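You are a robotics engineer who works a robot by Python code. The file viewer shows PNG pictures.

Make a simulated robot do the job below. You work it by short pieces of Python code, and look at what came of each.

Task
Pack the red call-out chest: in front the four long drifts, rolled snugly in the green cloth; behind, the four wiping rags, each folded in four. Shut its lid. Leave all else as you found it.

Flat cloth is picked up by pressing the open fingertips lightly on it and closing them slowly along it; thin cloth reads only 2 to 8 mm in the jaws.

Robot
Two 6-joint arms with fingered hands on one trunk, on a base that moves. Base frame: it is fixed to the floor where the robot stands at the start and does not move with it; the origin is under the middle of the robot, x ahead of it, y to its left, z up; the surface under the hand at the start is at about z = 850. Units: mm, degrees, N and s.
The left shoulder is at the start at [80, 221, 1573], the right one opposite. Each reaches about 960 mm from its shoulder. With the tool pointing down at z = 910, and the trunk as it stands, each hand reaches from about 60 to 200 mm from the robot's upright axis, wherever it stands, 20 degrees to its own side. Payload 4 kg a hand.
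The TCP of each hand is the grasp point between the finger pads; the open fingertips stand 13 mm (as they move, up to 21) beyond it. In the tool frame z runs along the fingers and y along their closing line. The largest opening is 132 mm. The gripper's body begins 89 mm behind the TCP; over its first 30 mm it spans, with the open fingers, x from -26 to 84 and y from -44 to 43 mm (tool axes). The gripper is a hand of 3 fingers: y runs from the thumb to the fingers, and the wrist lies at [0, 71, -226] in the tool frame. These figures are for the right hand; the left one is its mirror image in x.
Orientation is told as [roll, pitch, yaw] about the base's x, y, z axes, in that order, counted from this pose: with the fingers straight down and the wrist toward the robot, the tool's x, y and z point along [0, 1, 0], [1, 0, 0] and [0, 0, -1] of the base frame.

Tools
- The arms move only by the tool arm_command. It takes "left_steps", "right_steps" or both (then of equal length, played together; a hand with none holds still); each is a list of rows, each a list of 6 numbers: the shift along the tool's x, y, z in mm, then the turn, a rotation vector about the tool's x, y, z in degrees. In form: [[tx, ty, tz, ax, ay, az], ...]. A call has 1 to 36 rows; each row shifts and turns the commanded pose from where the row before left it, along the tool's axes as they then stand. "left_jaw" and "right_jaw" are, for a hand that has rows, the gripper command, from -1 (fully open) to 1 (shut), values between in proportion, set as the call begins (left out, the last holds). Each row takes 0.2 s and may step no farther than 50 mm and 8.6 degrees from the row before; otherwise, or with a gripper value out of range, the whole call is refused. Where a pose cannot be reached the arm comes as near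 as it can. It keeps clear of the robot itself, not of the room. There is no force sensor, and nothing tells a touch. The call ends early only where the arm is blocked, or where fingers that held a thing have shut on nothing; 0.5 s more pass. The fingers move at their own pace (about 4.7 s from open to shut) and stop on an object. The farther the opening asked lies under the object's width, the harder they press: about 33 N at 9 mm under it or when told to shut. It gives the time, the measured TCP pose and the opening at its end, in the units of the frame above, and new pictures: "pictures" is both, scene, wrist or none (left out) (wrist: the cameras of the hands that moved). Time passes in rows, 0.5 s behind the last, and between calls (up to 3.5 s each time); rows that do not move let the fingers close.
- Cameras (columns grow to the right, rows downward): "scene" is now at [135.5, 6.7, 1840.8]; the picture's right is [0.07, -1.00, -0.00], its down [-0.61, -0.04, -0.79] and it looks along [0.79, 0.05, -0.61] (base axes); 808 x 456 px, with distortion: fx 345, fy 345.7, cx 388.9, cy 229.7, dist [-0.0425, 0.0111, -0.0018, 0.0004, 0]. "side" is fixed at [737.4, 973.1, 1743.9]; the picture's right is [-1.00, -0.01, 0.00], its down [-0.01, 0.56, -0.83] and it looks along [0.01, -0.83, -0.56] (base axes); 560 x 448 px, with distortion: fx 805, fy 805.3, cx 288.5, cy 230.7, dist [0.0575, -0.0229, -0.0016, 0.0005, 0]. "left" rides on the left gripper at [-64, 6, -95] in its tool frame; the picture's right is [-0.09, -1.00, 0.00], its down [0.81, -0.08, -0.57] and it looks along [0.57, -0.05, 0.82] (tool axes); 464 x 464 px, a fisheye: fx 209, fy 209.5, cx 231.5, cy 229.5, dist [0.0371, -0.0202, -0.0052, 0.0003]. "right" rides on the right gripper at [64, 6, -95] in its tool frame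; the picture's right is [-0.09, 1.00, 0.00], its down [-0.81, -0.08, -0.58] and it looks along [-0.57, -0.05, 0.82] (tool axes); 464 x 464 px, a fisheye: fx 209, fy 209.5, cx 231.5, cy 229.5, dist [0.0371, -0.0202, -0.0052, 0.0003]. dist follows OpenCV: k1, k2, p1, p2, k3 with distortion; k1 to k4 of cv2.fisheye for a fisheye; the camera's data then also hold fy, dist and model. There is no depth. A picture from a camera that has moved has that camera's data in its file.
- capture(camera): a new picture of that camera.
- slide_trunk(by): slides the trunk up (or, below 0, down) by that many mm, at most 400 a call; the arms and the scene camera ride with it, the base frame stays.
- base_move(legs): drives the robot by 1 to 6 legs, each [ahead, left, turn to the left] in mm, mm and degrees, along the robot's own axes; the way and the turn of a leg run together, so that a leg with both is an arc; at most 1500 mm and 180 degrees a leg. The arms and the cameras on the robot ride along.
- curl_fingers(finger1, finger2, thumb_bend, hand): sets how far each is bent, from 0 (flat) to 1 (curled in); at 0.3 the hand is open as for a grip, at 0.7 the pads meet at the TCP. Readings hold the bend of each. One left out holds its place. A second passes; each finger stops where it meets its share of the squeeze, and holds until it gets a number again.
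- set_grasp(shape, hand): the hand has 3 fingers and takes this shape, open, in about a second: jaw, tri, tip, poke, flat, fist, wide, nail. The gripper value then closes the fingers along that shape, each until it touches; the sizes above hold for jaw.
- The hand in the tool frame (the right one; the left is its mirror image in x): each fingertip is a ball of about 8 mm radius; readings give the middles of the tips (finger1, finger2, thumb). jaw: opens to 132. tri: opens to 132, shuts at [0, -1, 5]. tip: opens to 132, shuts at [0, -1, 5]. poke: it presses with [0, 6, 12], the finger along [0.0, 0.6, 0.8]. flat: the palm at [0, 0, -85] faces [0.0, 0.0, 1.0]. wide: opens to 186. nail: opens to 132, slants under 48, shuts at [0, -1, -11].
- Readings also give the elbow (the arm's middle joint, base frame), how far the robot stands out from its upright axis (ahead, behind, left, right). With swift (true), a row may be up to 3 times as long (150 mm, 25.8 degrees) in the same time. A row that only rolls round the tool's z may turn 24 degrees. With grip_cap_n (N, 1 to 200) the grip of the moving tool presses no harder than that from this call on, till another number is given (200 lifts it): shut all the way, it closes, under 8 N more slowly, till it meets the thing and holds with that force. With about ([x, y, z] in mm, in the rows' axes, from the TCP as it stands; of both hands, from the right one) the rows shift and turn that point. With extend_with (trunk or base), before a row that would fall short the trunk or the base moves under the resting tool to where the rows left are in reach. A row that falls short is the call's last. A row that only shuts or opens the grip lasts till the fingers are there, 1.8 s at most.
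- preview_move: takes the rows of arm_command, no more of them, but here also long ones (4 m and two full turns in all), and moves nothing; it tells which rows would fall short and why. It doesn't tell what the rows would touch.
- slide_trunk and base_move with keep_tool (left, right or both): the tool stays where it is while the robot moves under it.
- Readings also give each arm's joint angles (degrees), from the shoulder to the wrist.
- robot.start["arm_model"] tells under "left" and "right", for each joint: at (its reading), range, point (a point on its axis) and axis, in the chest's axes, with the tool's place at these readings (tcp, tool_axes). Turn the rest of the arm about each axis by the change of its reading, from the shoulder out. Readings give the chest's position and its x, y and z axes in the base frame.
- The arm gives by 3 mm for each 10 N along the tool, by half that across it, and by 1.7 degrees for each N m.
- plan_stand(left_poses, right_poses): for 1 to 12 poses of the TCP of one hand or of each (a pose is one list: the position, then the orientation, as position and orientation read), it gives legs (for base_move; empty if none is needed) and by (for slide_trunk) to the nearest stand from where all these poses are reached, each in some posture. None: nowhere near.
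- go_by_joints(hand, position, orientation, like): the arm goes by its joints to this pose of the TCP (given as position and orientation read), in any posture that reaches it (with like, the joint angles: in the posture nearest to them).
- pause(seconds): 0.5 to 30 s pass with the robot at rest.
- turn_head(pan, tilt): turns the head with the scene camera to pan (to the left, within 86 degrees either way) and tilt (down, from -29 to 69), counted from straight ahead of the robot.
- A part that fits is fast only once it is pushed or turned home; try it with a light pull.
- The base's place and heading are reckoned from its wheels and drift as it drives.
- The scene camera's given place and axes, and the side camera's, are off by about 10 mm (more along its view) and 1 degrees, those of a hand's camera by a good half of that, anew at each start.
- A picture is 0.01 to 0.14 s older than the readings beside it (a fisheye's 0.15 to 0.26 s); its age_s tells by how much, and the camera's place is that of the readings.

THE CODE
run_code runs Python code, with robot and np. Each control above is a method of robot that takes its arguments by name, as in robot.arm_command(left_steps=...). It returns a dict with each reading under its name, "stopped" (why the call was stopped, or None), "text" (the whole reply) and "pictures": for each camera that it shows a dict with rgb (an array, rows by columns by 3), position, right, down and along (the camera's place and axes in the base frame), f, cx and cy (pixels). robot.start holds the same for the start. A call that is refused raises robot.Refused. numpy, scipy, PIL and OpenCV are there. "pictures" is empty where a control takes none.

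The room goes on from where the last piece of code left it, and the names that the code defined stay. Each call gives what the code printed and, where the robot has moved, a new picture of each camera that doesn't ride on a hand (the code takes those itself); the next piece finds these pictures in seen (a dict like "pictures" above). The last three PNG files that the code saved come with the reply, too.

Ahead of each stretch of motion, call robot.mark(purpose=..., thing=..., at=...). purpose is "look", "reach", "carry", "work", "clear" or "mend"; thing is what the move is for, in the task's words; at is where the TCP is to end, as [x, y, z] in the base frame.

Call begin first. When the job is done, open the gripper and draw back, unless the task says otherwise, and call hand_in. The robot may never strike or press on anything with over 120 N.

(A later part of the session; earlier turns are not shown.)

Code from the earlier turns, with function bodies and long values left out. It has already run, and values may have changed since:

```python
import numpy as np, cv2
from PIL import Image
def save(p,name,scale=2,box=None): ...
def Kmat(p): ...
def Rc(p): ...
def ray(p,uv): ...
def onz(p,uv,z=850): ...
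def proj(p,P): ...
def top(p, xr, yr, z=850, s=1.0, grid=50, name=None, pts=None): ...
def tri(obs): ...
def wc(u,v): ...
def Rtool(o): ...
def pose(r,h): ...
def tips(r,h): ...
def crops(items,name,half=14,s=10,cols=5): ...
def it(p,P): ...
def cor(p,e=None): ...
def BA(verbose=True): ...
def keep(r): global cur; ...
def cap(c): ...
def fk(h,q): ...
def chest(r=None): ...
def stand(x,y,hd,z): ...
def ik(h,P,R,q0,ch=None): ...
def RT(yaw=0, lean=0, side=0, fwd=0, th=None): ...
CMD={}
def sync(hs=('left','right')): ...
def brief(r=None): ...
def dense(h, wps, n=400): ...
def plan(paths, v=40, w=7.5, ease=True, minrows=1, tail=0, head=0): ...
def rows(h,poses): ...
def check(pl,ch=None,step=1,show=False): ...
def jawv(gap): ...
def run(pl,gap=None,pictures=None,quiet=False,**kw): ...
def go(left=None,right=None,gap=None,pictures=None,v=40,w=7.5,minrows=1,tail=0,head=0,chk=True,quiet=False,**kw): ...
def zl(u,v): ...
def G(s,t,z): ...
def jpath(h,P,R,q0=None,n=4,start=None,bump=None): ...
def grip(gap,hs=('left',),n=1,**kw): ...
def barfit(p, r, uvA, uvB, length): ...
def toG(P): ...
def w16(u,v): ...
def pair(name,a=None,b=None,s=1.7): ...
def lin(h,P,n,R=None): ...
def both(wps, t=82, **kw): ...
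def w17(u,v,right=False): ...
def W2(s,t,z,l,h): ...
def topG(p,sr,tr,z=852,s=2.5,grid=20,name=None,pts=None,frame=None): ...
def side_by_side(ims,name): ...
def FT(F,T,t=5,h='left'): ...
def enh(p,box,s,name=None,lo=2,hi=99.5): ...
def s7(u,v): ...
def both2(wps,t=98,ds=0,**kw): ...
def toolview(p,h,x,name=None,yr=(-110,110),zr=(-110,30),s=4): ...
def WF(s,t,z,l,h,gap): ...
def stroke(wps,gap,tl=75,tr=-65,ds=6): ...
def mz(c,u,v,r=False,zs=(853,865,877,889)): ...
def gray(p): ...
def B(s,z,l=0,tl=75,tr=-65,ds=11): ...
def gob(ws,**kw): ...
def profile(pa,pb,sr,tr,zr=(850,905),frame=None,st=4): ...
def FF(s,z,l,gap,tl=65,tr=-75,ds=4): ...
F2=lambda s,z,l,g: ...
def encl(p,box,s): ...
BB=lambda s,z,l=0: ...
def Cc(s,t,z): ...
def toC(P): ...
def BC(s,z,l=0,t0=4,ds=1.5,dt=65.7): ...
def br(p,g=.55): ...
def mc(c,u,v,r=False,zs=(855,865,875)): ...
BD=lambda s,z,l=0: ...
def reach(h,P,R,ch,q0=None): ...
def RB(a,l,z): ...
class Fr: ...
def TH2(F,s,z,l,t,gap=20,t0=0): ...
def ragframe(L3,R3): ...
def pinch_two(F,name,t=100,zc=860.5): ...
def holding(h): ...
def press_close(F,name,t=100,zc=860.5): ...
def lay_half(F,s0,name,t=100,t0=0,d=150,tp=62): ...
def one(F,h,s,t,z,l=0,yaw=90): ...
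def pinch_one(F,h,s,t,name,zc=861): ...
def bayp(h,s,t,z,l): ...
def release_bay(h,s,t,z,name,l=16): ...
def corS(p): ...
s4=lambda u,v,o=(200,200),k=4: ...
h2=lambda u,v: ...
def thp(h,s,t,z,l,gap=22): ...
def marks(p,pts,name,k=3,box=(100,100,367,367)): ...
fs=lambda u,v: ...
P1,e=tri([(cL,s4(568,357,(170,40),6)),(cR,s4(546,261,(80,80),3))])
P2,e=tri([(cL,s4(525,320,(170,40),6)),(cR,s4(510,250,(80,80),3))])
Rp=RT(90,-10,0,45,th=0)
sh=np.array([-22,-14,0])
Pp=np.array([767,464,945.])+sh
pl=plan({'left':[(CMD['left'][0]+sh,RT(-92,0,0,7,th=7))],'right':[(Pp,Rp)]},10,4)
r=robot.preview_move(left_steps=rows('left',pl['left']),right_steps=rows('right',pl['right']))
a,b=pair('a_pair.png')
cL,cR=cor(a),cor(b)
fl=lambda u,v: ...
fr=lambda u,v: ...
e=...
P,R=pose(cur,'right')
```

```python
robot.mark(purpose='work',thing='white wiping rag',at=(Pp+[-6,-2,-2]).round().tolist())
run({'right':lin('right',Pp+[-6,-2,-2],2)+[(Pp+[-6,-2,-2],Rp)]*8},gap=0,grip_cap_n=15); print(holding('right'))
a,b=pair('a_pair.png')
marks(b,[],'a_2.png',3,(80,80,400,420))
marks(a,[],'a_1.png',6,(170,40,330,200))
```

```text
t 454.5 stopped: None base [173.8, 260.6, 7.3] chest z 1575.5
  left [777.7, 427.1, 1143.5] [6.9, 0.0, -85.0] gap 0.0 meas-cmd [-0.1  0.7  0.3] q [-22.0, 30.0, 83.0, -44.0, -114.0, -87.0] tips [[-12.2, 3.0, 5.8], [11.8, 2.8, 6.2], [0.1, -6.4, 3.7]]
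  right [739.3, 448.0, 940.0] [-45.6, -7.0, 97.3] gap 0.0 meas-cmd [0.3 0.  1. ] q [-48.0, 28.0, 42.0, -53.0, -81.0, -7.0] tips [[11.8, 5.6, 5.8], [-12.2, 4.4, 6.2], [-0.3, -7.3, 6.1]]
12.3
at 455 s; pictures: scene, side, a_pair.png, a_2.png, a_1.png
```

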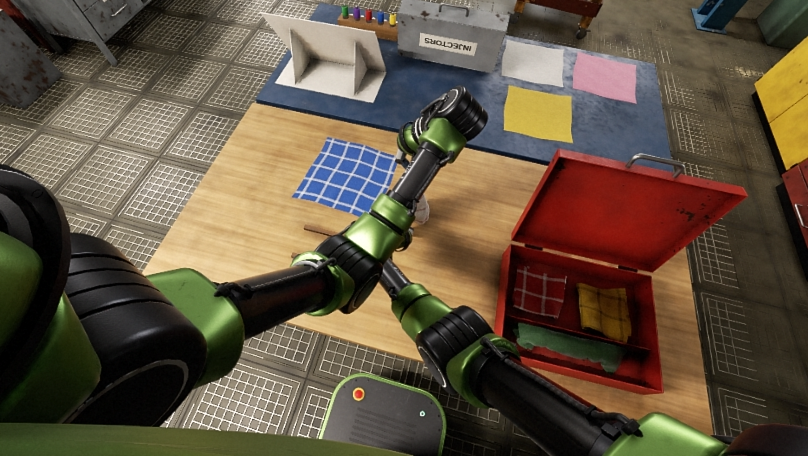

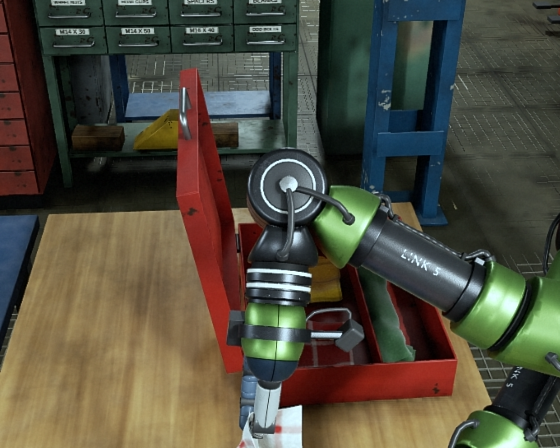

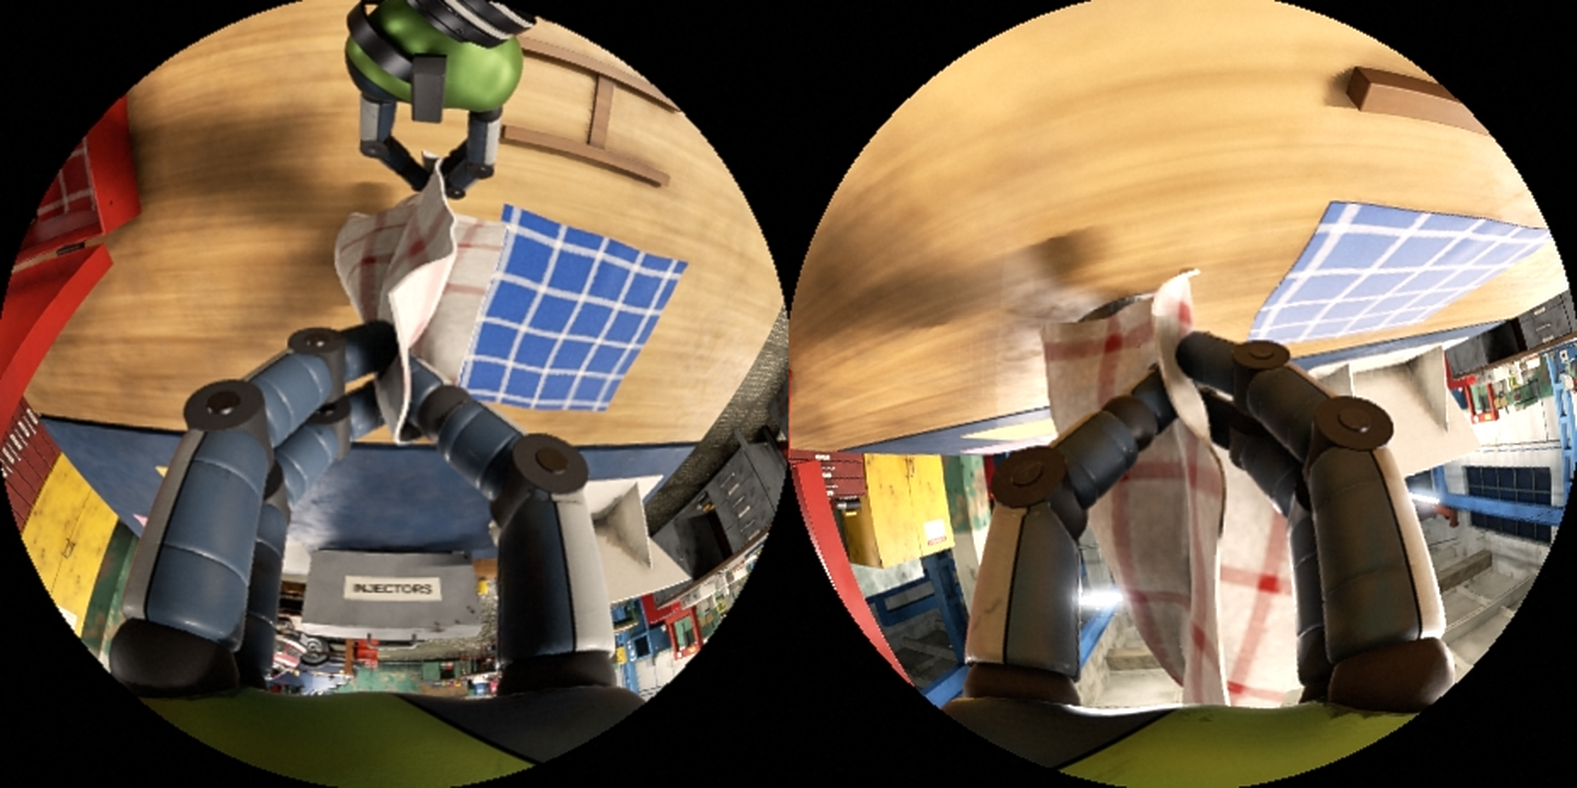

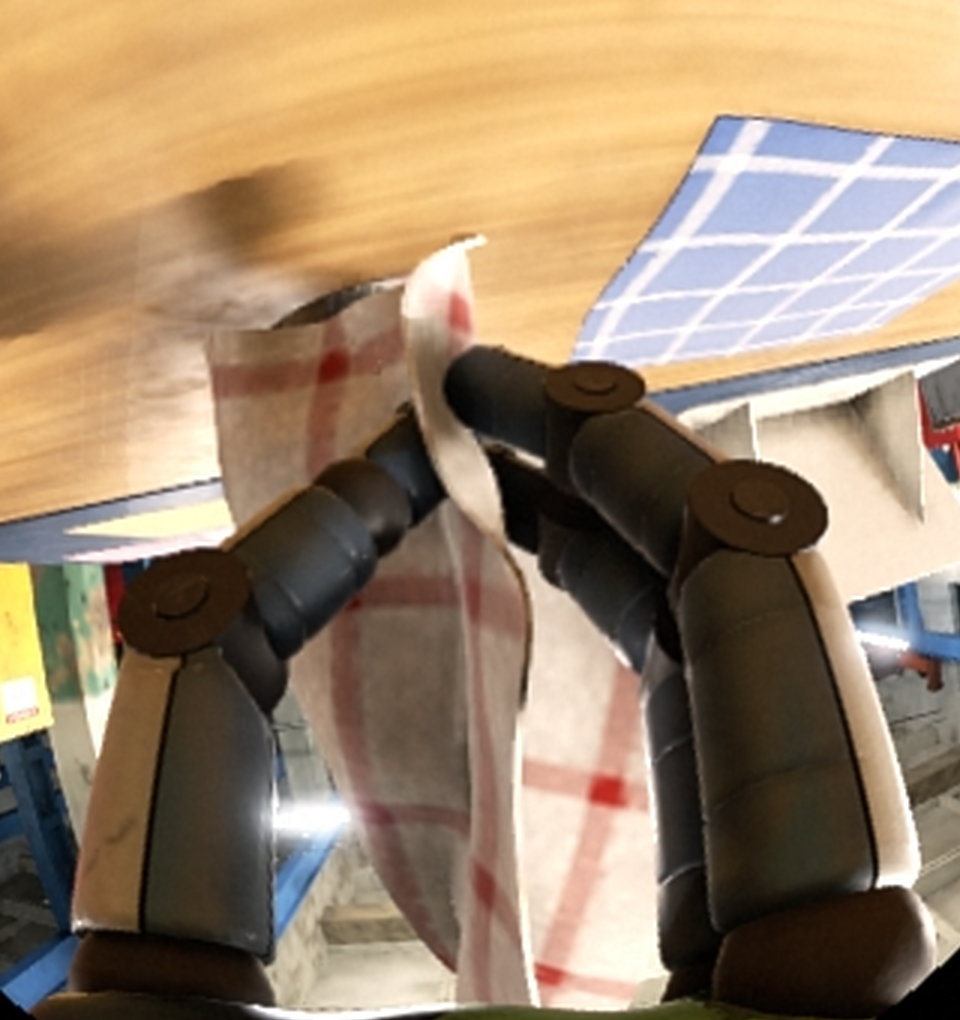

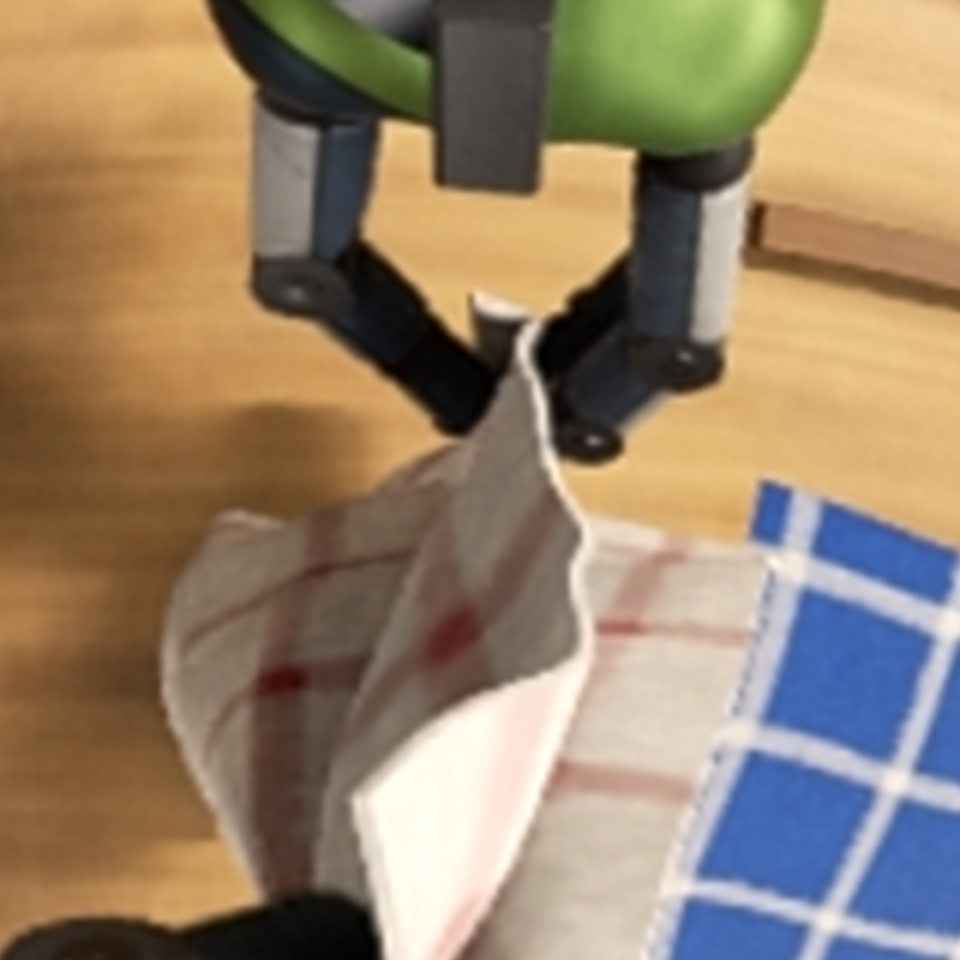

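```python
robot.mark(purpose='work',thing='white wiping rag',at=[822,250,1150])
PL=[np.array([782,432,1144.]),np.array([790,440,1147.]),np.array([796,446,1150.]),np.array([798,449,1152.])]
RLs=[RT(-92,-3,0,7,th=7),RT(-90,-7,0,8,th=7),RT(-88,-11,0,9,th=7),RT(-86,-14,0,10,th=7)]
def off(az,el,r): return r*np.array([np.cos(np.radians(el))*np.cos(np.radians(az)),np.cos(np.radians(el))*np.sin(np.radians(az)),np.sin(np.radians(el))])
PR=[PL[0]+off(215,-70,202),PL[1]+off(250,-48,200),PL[2]+off(268,-22,199),PL[3]+off(277,0,199)]
RRs=[RT(108,-6,0,36,th=0),RT(135,-2,0,24,th=2),RT(160,0,0,12,th=5),RT(174,0,0,5,th=7)]
print(np.round(PR))
pl=plan({'left':list(zip(PL,RLs)),'right':list(zip(PR,RRs))},26,7,tail=2); ok=check(pl)
print([int(np.linalg.norm(l[0]-r_[0])) for l,r_ in zip(pl['left'],pl['right'])])
print([int(np.linalg.norm((l[0]+l[1]@[0,71,-226])-(r_[0]+r_[1]@[0,71,-226]))) for l,r_ in zip(pl['left'],pl['right'])])
assert ok
run(pl); print(holding('left'),holding('right'))
a,b=pair('a_pair.png'); ps=cap('scene'); save(ps,'a_3.png',5,box=(360,90,580,290))
```

```text
[[ 725.  392.  954.]
 [ 744.  314.  998.]
 [ 790.  262. 1075.]
 [ 822.  251. 1152.]]
 check left 18 rows err 0.0 jump 1 min [ -21.   30.   82.  -44. -114.  -87.] max [ -14.   31.   86.  -29. -112.  -82.]
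 check right 18 rows err 0.0 jump 12 min [ -47.   10.   44.  -57.  -85. -160.] max [-16.  27.  96. -16. -67. -12.]
[207, 204, 202, 201, 200, 199, 199, 199, 199, 199, 200, 199, 197, 197, 198, 199, 199, 199]
[338, 325, 313, 299, 286, 272, 258, 245, 231, 217, 205, 194, 187, 183, 183, 184, 184, 184]
t 458.6 stopped: None base [173.8, 260.6, 7.3] chest z 1575.5
  left [798.1, 448.2, 1153.2] [10.3, -14.6, -81.6] gap 0.0 meas-cmd [ 0.1 -0.8  1.2] q [-14.0, 29.0, 88.0, -29.0, -112.0, -83.0] tips [[-12.2, 3.0, 5.8], [11.8, 2.8, 6.2], [0.1, -6.4, 3.7]]
  right [822.1, 250.9, 1153.8] [-0.5, 5.2, -178.8] gap 0.0 meas-cmd [-0.2 -0.6  1.8] q [-16.0, 22.0, 98.0, -16.0, -76.0, -160.0] tips [[12.4, 5.0, 4.8], [-12.2, 4.4, 6.2], [0.2, -5.3, 4.3]]
9.3 10.0
at 460 s; pictures: scene, side, a_pair.png, a_3.png
```

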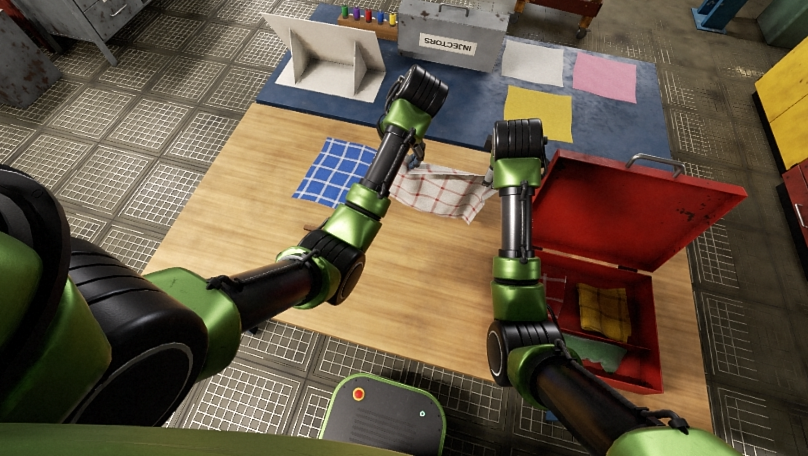

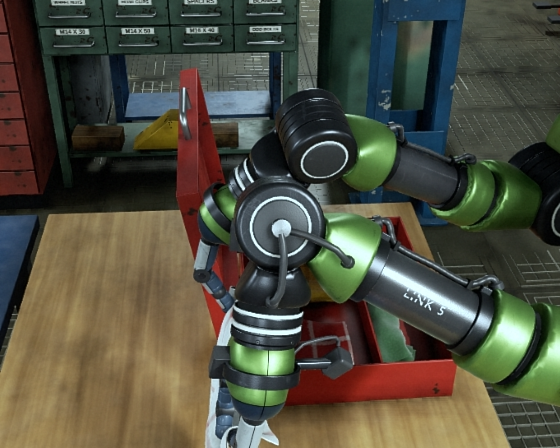

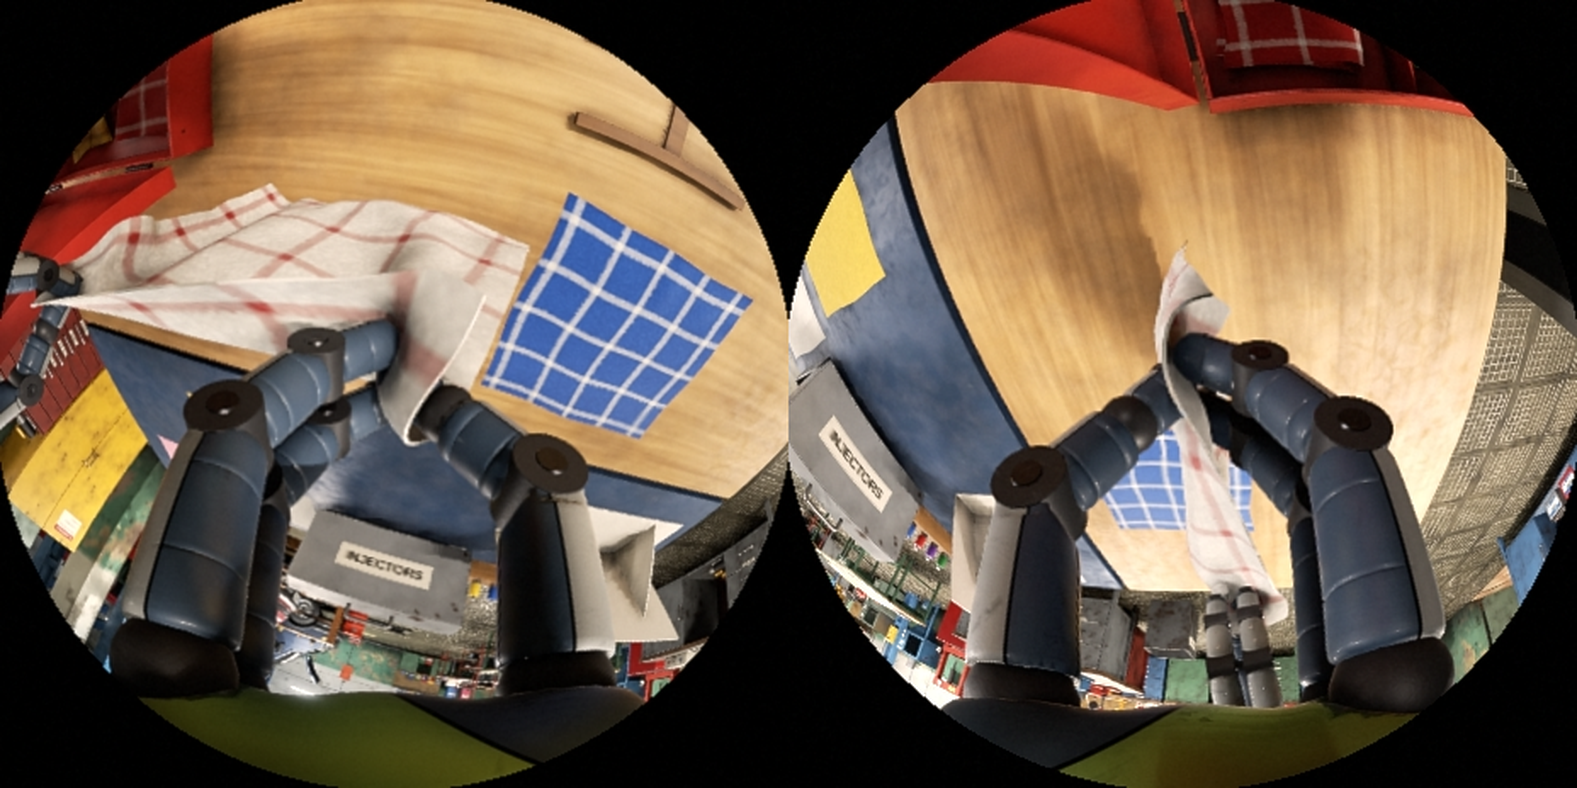

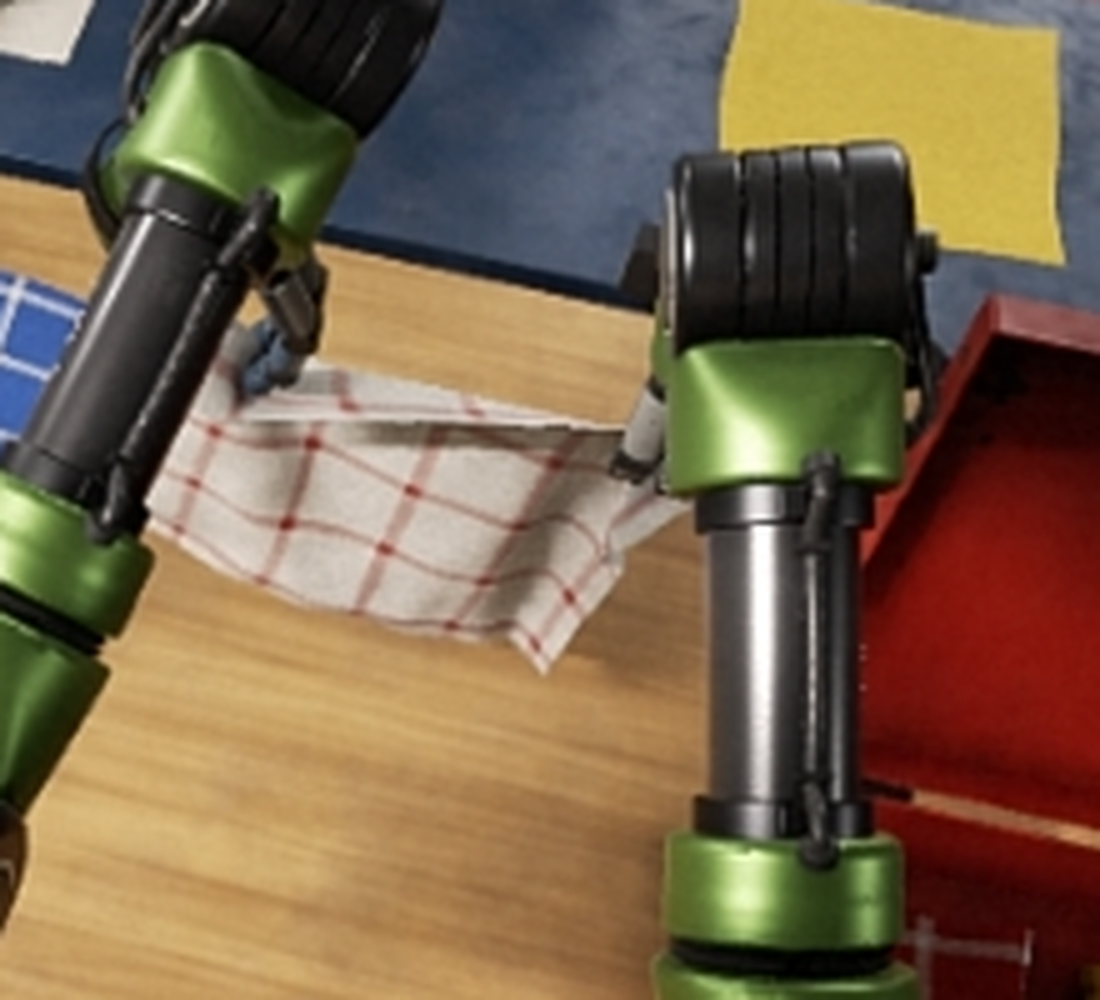

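```python
cL,cR,cS=cor(a),cor(b),cor(ps)
print('FR',tri([(cL,w17(272,183)),(cR,w17(1186,243,True)),(cS,s4(543,672,(360,90),5))]))
print('NR',tri([(cL,w17(528,248)),(cR,w17(1228,308,True))]))
print('lid corner',onz(cS,s4(992,297,(360,90),5),1236)[0].round(), 'rim',onz(cS,np.array([507,247.]),925)[0].round(),onz(cS,np.array([492,353.]),925)[0].round())
FW=Fr(810,350,7)
def wl(s,t,z,ll,lr,yl=-86,fl_=8,sep=199): return ((FW(s,t+sep/2,z),RT(yl,ll,0,fl_,th=7)),(FW(s,t-sep/2,z),RT(175,lr,0,0,th=7)))
ws=[wl(8,-8,1112,-18,5),wl(-25,-16,1090,-24,6),wl(-110,-18,1012,-34,8,fl_=5),wl(-200,-18,930,-44,10,fl_=3),wl(-268,-18,888,-50,12,fl_=0)]
pl=plan({'left':[w[0] for w in ws],'right':[w[1] for w in ws]},22,7,tail=1); check(pl)
for h in pl: print(h,pl[h][-1][0].round(),[v.round() for v in ik(h,*pl[h][-1],cur[h+'_joint angles'])])
r=robot.preview_move(left_steps=rows('left',pl['left']),right_steps=rows('right',pl['right'])); print(r['text'][:600])
```

```text
FR (array([837.45412927, 256.54522061, 909.25705309]), [array([-0.1,  3.2]), array([ 2.7, -0.5]), array([-0. ,  0.5])])
NR (array([840.66851699, 496.92818796, 667.97479744]), [array([-15.7, -25.5]), array([-13.1,  21.3])])
lid corner [ 893.  141. 1236.] rim [801. 133. 925.] [502.  98. 925.]
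 check left 21 rows err 0.0 jump 4 min [ -13.  -11.   80.  -28. -110.  -88.] max [ -1.  30.  92.  10. -77. -78.]
 check right 21 rows err 0.0 jump 6 min [ -34.  -22.   91.  -48.  -74. -160.] max [ -15.   22.  102.  -15.  -42. -114.]
left [534. 398. 888.] [array([ -1., -11.,   0.,  88.,  10., -77., -88.]), np.float64(0.0), array([ 187.,  487., 1200.]), array([ 510.,  523., 1087.])]
right [558. 201. 888.] [array([ -34.,  -22.,    0.,   98.,  -48.,  -42., -114.]), np.float64(0.0), array([ 199.,  -15., 1213.]), array([ 442.,  197., 1094.])]
every row is in reach
left fingertips at the last pose, as now bent (base frame): [[524.0, 389.0, 886.0], [547.0, 395.0, 885.0], [534.0, 400.0, 880.0]]
right fingertips at the last pose, as now bent (base frame): [[555.0, 188.0, 882.0], [555.0, 212.0, 881.0], [565.0, 201.0, 884.0]]
at 460 s; pictures: scene, side
```

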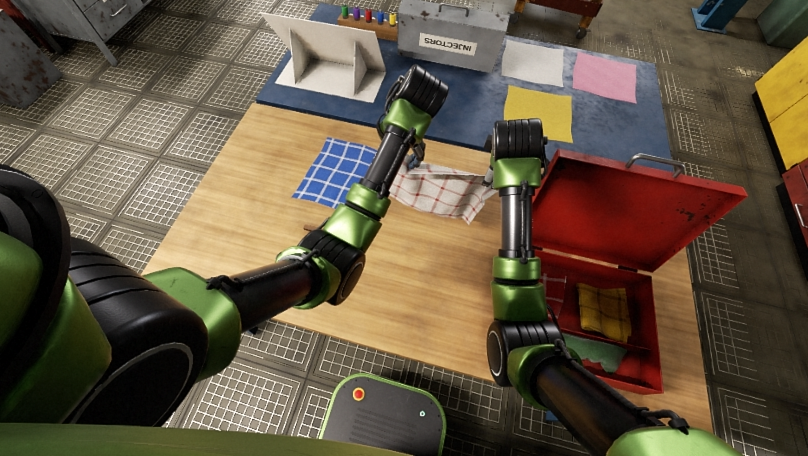

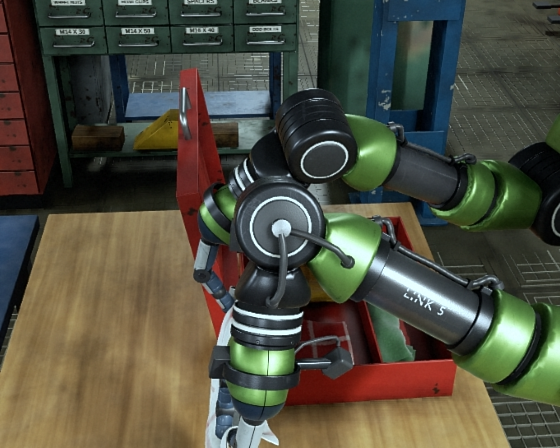

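```python
ws=[wl(10,-4,1112,-18,5),wl(-20,-9,1092,-24,6),wl(-106,-11,1012,-34,8,fl_=5),wl(-196,-11,932,-44,10,fl_=3),wl(-262,-11,888,-50,12,fl_=0)]
robot.mark(purpose='work',thing='white wiping rag',at=ws[-1][1][0].round().tolist())
gob(ws,v=22,w=7,tail=1)
a,b=pair('a_pair.png'); ps=cap('scene'); top(cor(ps),(420,900),(100,580),853,2,50,'a_t2.png')
```

```text
check left 20 rows err 0.0 jump 5 min [ -13.  -10.   80.  -28. -110.  -89.] max [  1.  30.  92.  10. -77. -79.]
 check right 20 rows err 0.0 jump 6 min [ -34.  -20.   91.  -48.  -73. -160.] max [ -15.   22.  101.  -15.  -43. -114.]
t 465.7 stopped: None base [173.8, 260.6, 7.3] chest z 1575.5
  left [539.6, 405.7, 887.9] [0.0, -50.2, -79.0] gap 0.0 meas-cmd [ 0.4 -0.2 -0.1] q [1.0, -10.0, 87.0, 10.0, -77.0, -89.0] tips [[-12.2, 3.0, 5.8], [12.5, 1.6, 4.9], [0.1, -6.4, 3.7]]
  right [563.7, 208.5, 888.4] [-0.1, 11.9, -178.0] gap 0.0 meas-cmd [0.3 0.1 0.4] q [-34.0, -21.0, 97.0, -48.0, -43.0, -114.0] tips [[12.4, 5.0, 4.8], [-12.2, 4.4, 6.2], [0.2, -5.3, 4.3]]
at 466 s; pictures: scene, side, a_pair.png, a_t2.png
```

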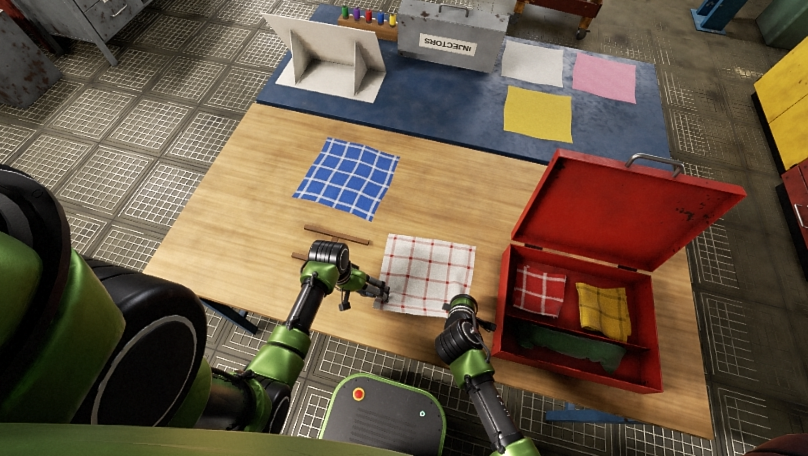

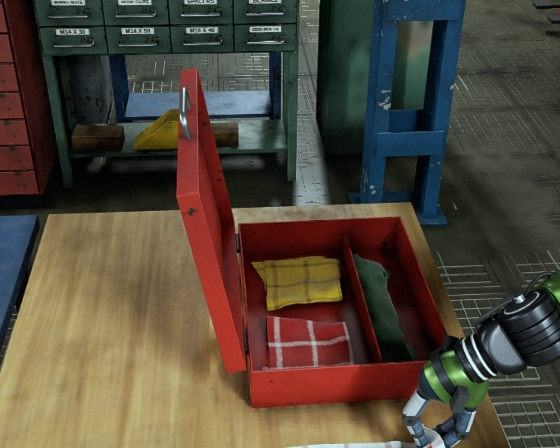

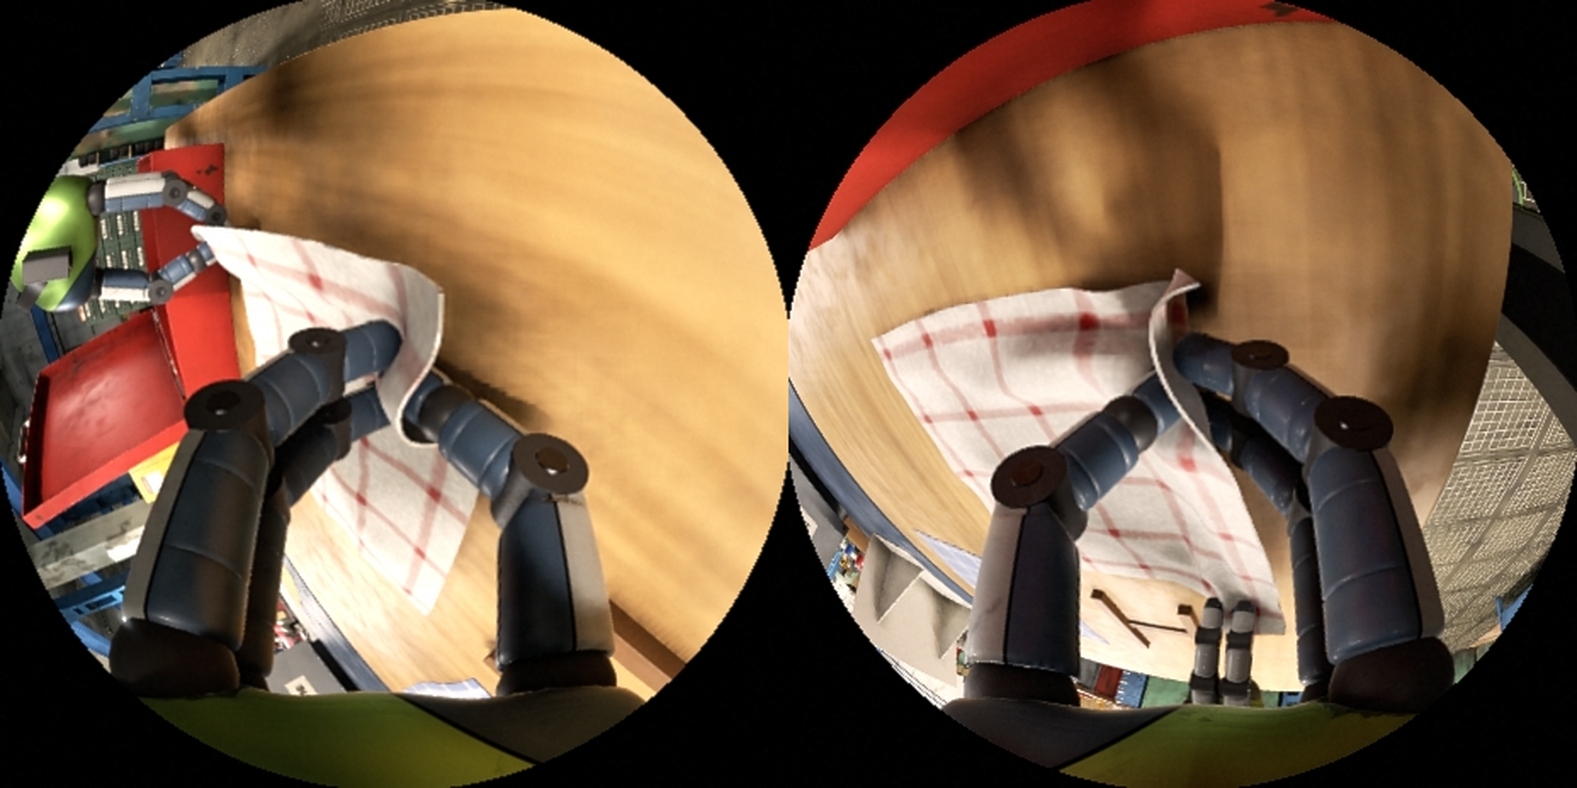

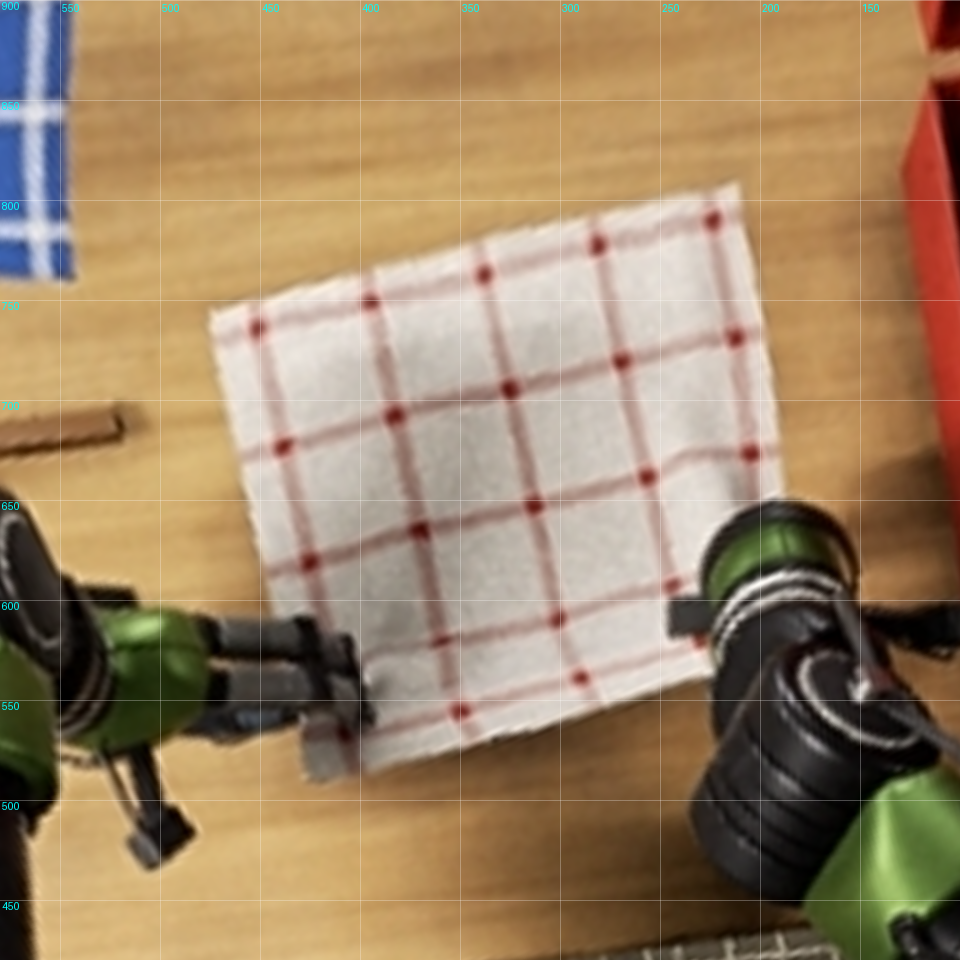

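```python
robot.mark(purpose='clear',thing='white wiping rag',at=[640,215,935])
PL0,RL0=CMD['left']; PR0,RR0=CMD['right']; u_,v_=FW.f[1],FW.f[2]; Z=np.array([0,0,1.])
plL=[(PL0+u_*a_+v_*b_+Z*c_,RL0) for a_,b_,c_ in[(0,0,1),(0,0,2),(0,0,3),(0,4,3),(-1,14,4),(-2,27,7),(-2,42,14)]]
plR=[(PR0+u_*a_+Z*c_,RR0) for a_,c_ in[(-2,-4),(-4,-8),(-5,-10),(-9,-11),(-18,-11),(-28,-9),(-36,-3)]]
run({'left':plL,'right':plR},gap={'left':18,'right':22},quiet=True)
FWh=Fr(645,313,13.5)
Lw=[(PL0+v_*50+Z*42,RT(-96,-40,0,0,th=7)),(FWh(-45,118,945),RT(-135,-15,0,0,th=10)),one(FWh,'left',0,95,935,0,180)]
Rw=[(PR0-u_*34+Z*30,RT(176,9,0,0,th=7)),(FWh(-55,-95,940),RT(177,4,0,0,th=10)),one(FWh,'right',0,-95,935,0,180)]
go(left=Lw,right=Rw,gap=37,v=30,w=7.5,tail=1)
a,b=pair('a_pair.png'); ps=cap('scene'); topG(ps,(-180,180),(-190,190),853,2.5,20,'a_t2.png',frame=FWh.f)
```

```text
check left 16 rows err 0.0 jump 6 min [ -24.  -10.   92.  -25.  -88. -143.] max [  7.  -3.  99.   7. -56. -97.]
 check right 16 rows err 0.0 jump 7 min [ -39.  -25.   93.  -48.  -51. -165.] max [ -18.   -3.  107.  -10.  -46. -111.]
t 472.0 stopped: None base [173.8, 260.6, 7.3] chest z 1575.5
  left [624.4, 405.8, 934.1] [0.1, 0.2, -166.5] gap 36.4 meas-cmd [ 1.6  0.4 -0.9] q [-24.0, -5.0, 95.0, -23.0, -56.0, -142.0] tips [[-12.7, 26.9, 4.8], [12.4, 25.3, 6.6], [0.4, -27.3, 4.5]]
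  right [667.6, 220.7, 935.7] [0.0, 0.2, -166.4] gap 37.4 meas-cmd [0.4 0.1 0.7] q [-18.0, -4.0, 94.0, -10.0, -51.0, -165.0] tips [[12.1, 26.0, 4.9], [-12.9, 27.3, 4.9], [-0.9, -29.3, 4.4]]
at 472 s; pictures: scene, side, a_pair.png, a_t2.png
```

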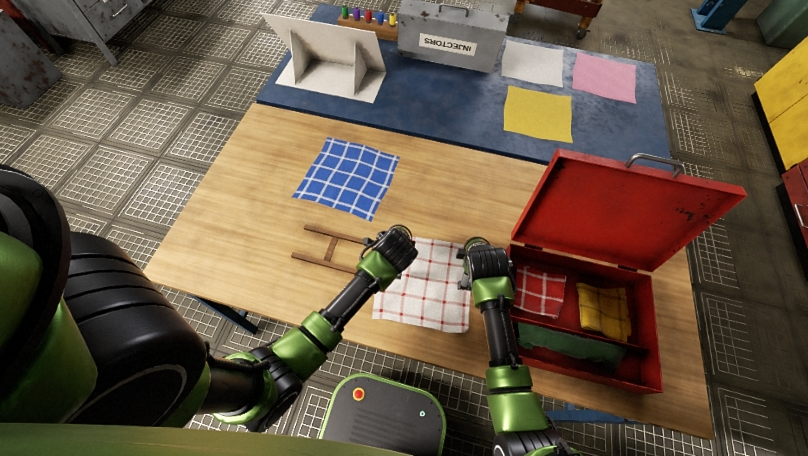

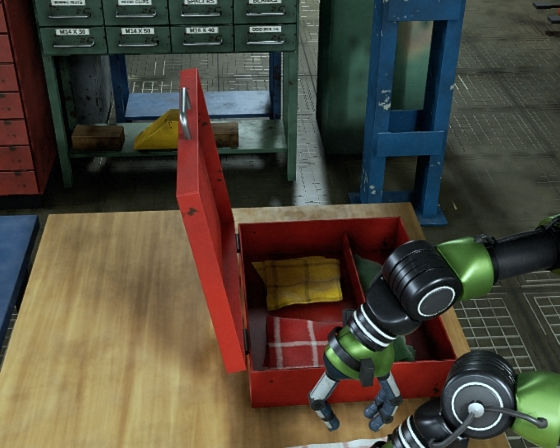

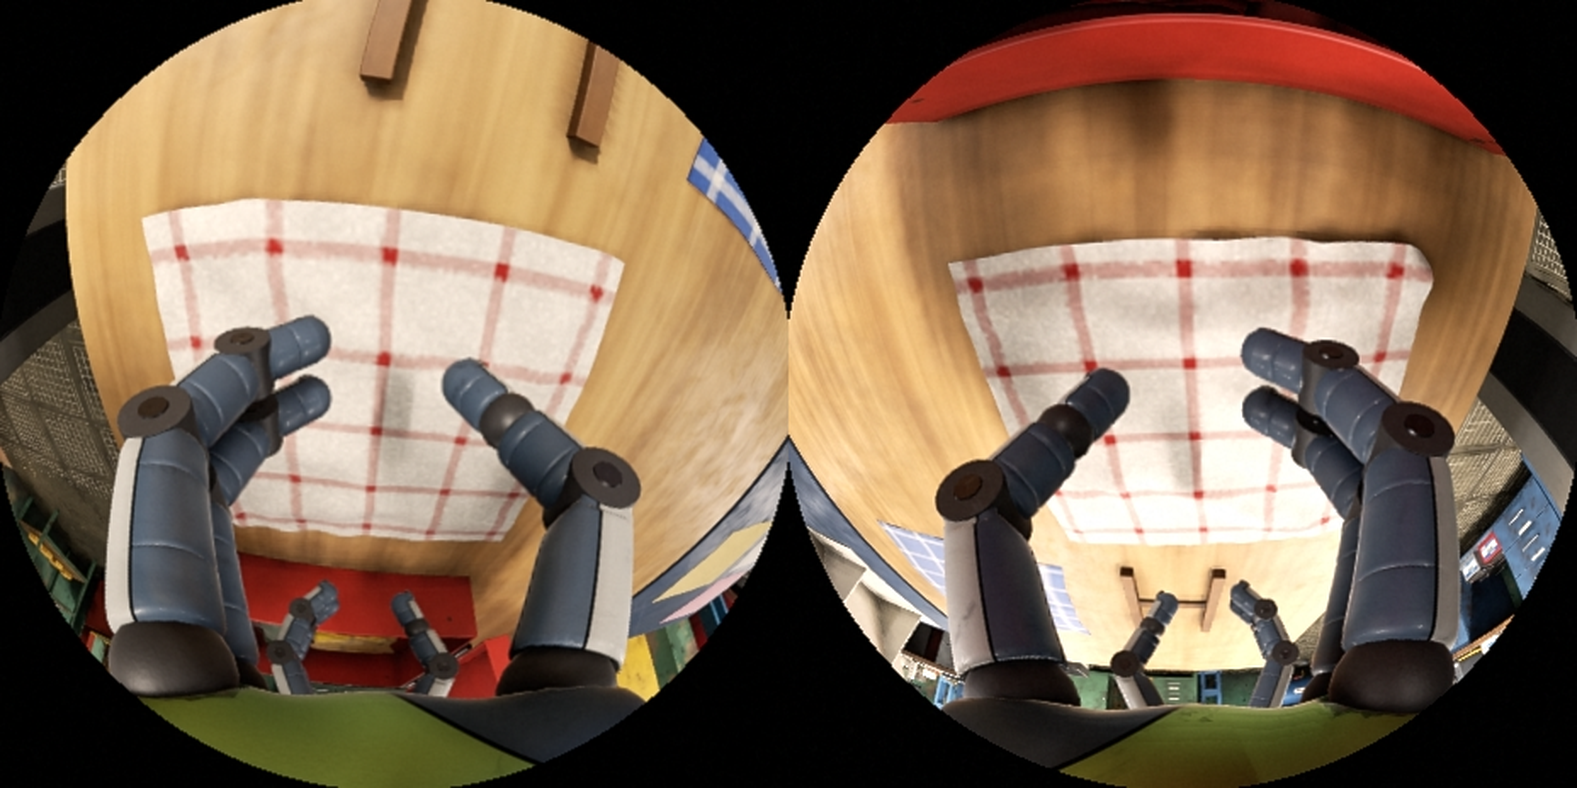

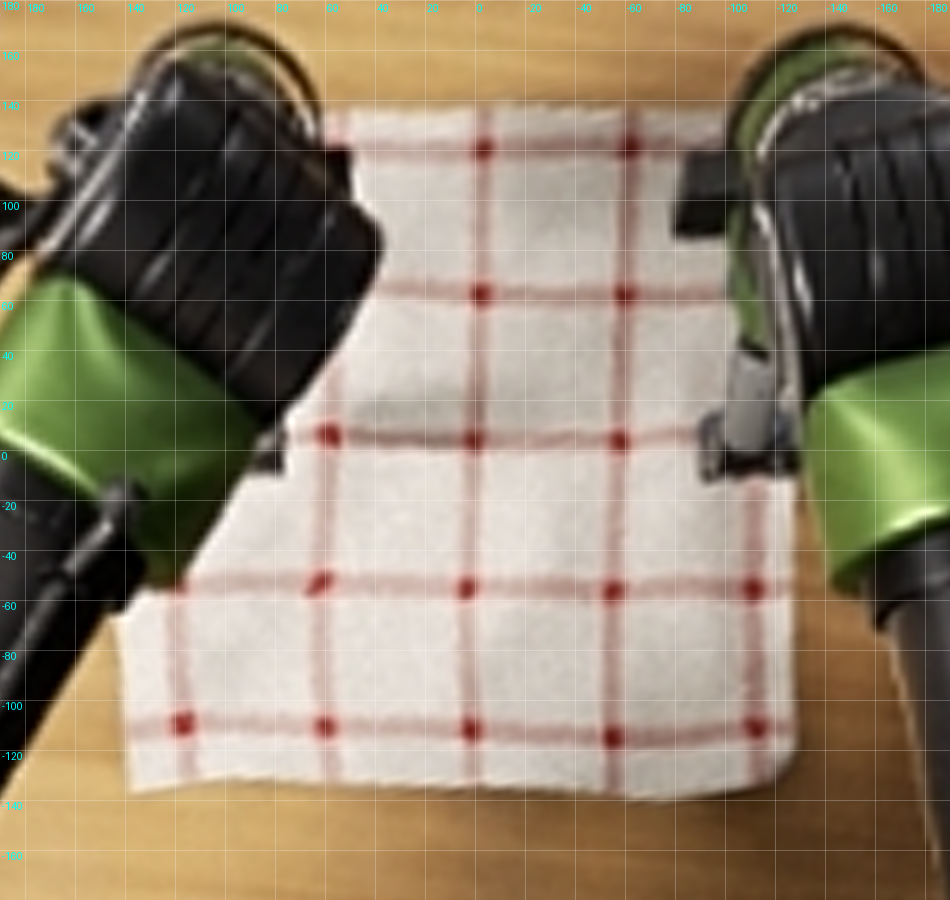

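```python
cL,cR=cor(a),cor(b)
F_=ragframe([(142,217),(395,209),(625,264)],[(1432,252),(1183,238),(949,263)])
for n,c_,u,rt in [('L mid cross',cL,(389,255),False),('L near cross',cL,(181,252),False),('L far cross',cL,(597,293),False),('R mid cross',cR,(1184,268),True),('R near cross',cR,(1395,271),True),('R far cross',cR,(976,285),True)]:
    print(n,F_.to(onz(c_,w17(*u,rt),853)[0]).round(1))
I1=topG(a,(-160,160),(0,170),853,2.5,20,frame=F_.f); I2=topG(b,(-160,160),(-170,0),853,2.5,20,frame=F_.f)
Image.fromarray(np.hstack([np.array(I1),np.array(I2)])).save('a_t2.png')
```

```text
centre [638.8 316.  852. ] th 13.2 L [[-135.1, 133.5], [4.2, 135.4], [135.1, 130.0]] R [[-137.5, -124.8], [4.2, -130.7], [137.5, -138.8]]
L mid cross [  3.5 112.4 853. ]
L near cross [-109.7  111.7  853. ]
L far cross [121.5 109.5 853. ]
R mid cross [   4.9 -115.5  853. ]
R near cross [-112.3 -112.1  853. ]
R far cross [ 122.5 -122.4  853. ]
at 472 s; pictures: a_t2.png
```

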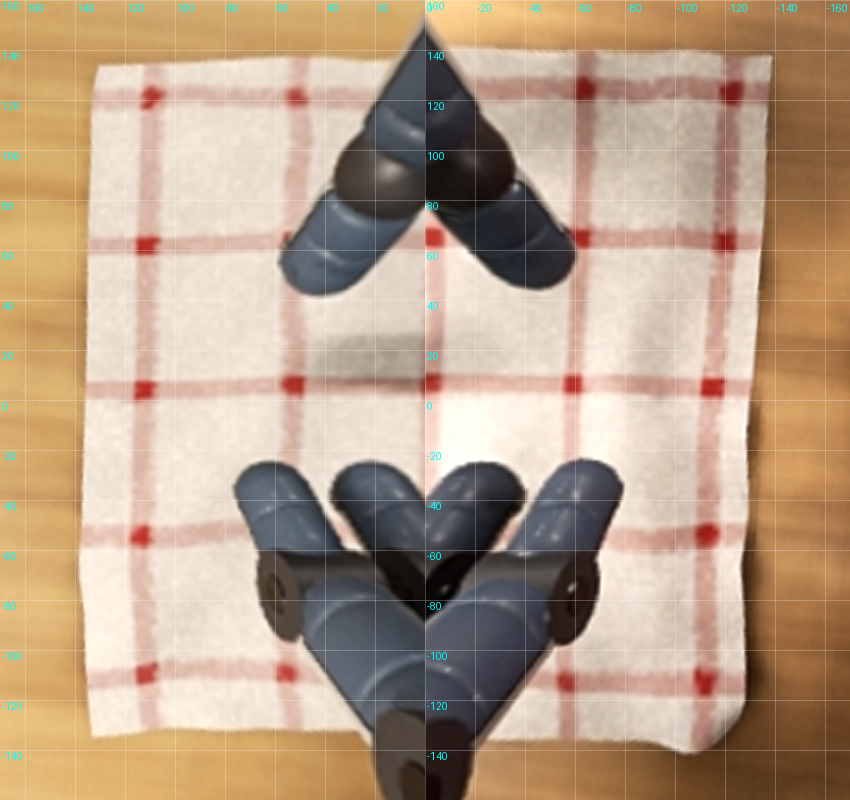

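```python
c_=F_(0,2,0); FWh=Fr(c_[0],c_[1],F_.th)
pinch_two(FWh,'white wiping rag',t=95); print(holding('left'),holding('right'))
a,b=pair('a_pair.png')
```

```text
check left 4 rows err 0.0 jump 4 min [ -24.   -5.   83.  -26.  -55. -142.] max [ -24.   -4.   93.  -23.  -46. -138.]
 check right 4 rows err 0.0 jump 4 min [ -19.   -3.   81.  -13.  -49. -164.] max [ -18.   -2.   91.  -10.  -41. -160.]
 check left 4 rows err 0.0 jump 1 min [ -24.   -4.   80.  -27.  -46. -138.] max [ -24.   -3.   82.  -26.  -44. -137.]
 check right 4 rows err 0.0 jump 2 min [ -19.   -2.   78.  -14.  -40. -160.] max [ -19.   -1.   81.  -13.  -39. -159.]
preload [4.  4.2]
t 479.4 stopped: None base [173.8, 260.6, 7.3] chest z 1575.5
  left [619.8, 410.1, 864.6] [0.3, 0.5, -167.0] gap 0.0 meas-cmd [ 3.2 -0.3  4.1] q [-24.0, -4.0, 81.0, -27.0, -44.0, -137.0] tips [[-11.9, 7.7, 4.3], [12.7, 7.6, 5.1], [-0.5, -6.3, 3.9]]
  right [662.2, 226.7, 865.8] [-0.1, 0.5, -166.6] gap 0.0 meas-cmd [2.1 1.2 5.3] q [-19.0, -2.0, 80.0, -14.0, -39.0, -159.0] tips [[11.9, 8.8, 5.8], [-11.9, 7.8, 6.0], [-0.1, -7.8, 6.2]]
13.95 16.1
at 479 s; pictures: scene, side, a_pair.png
```

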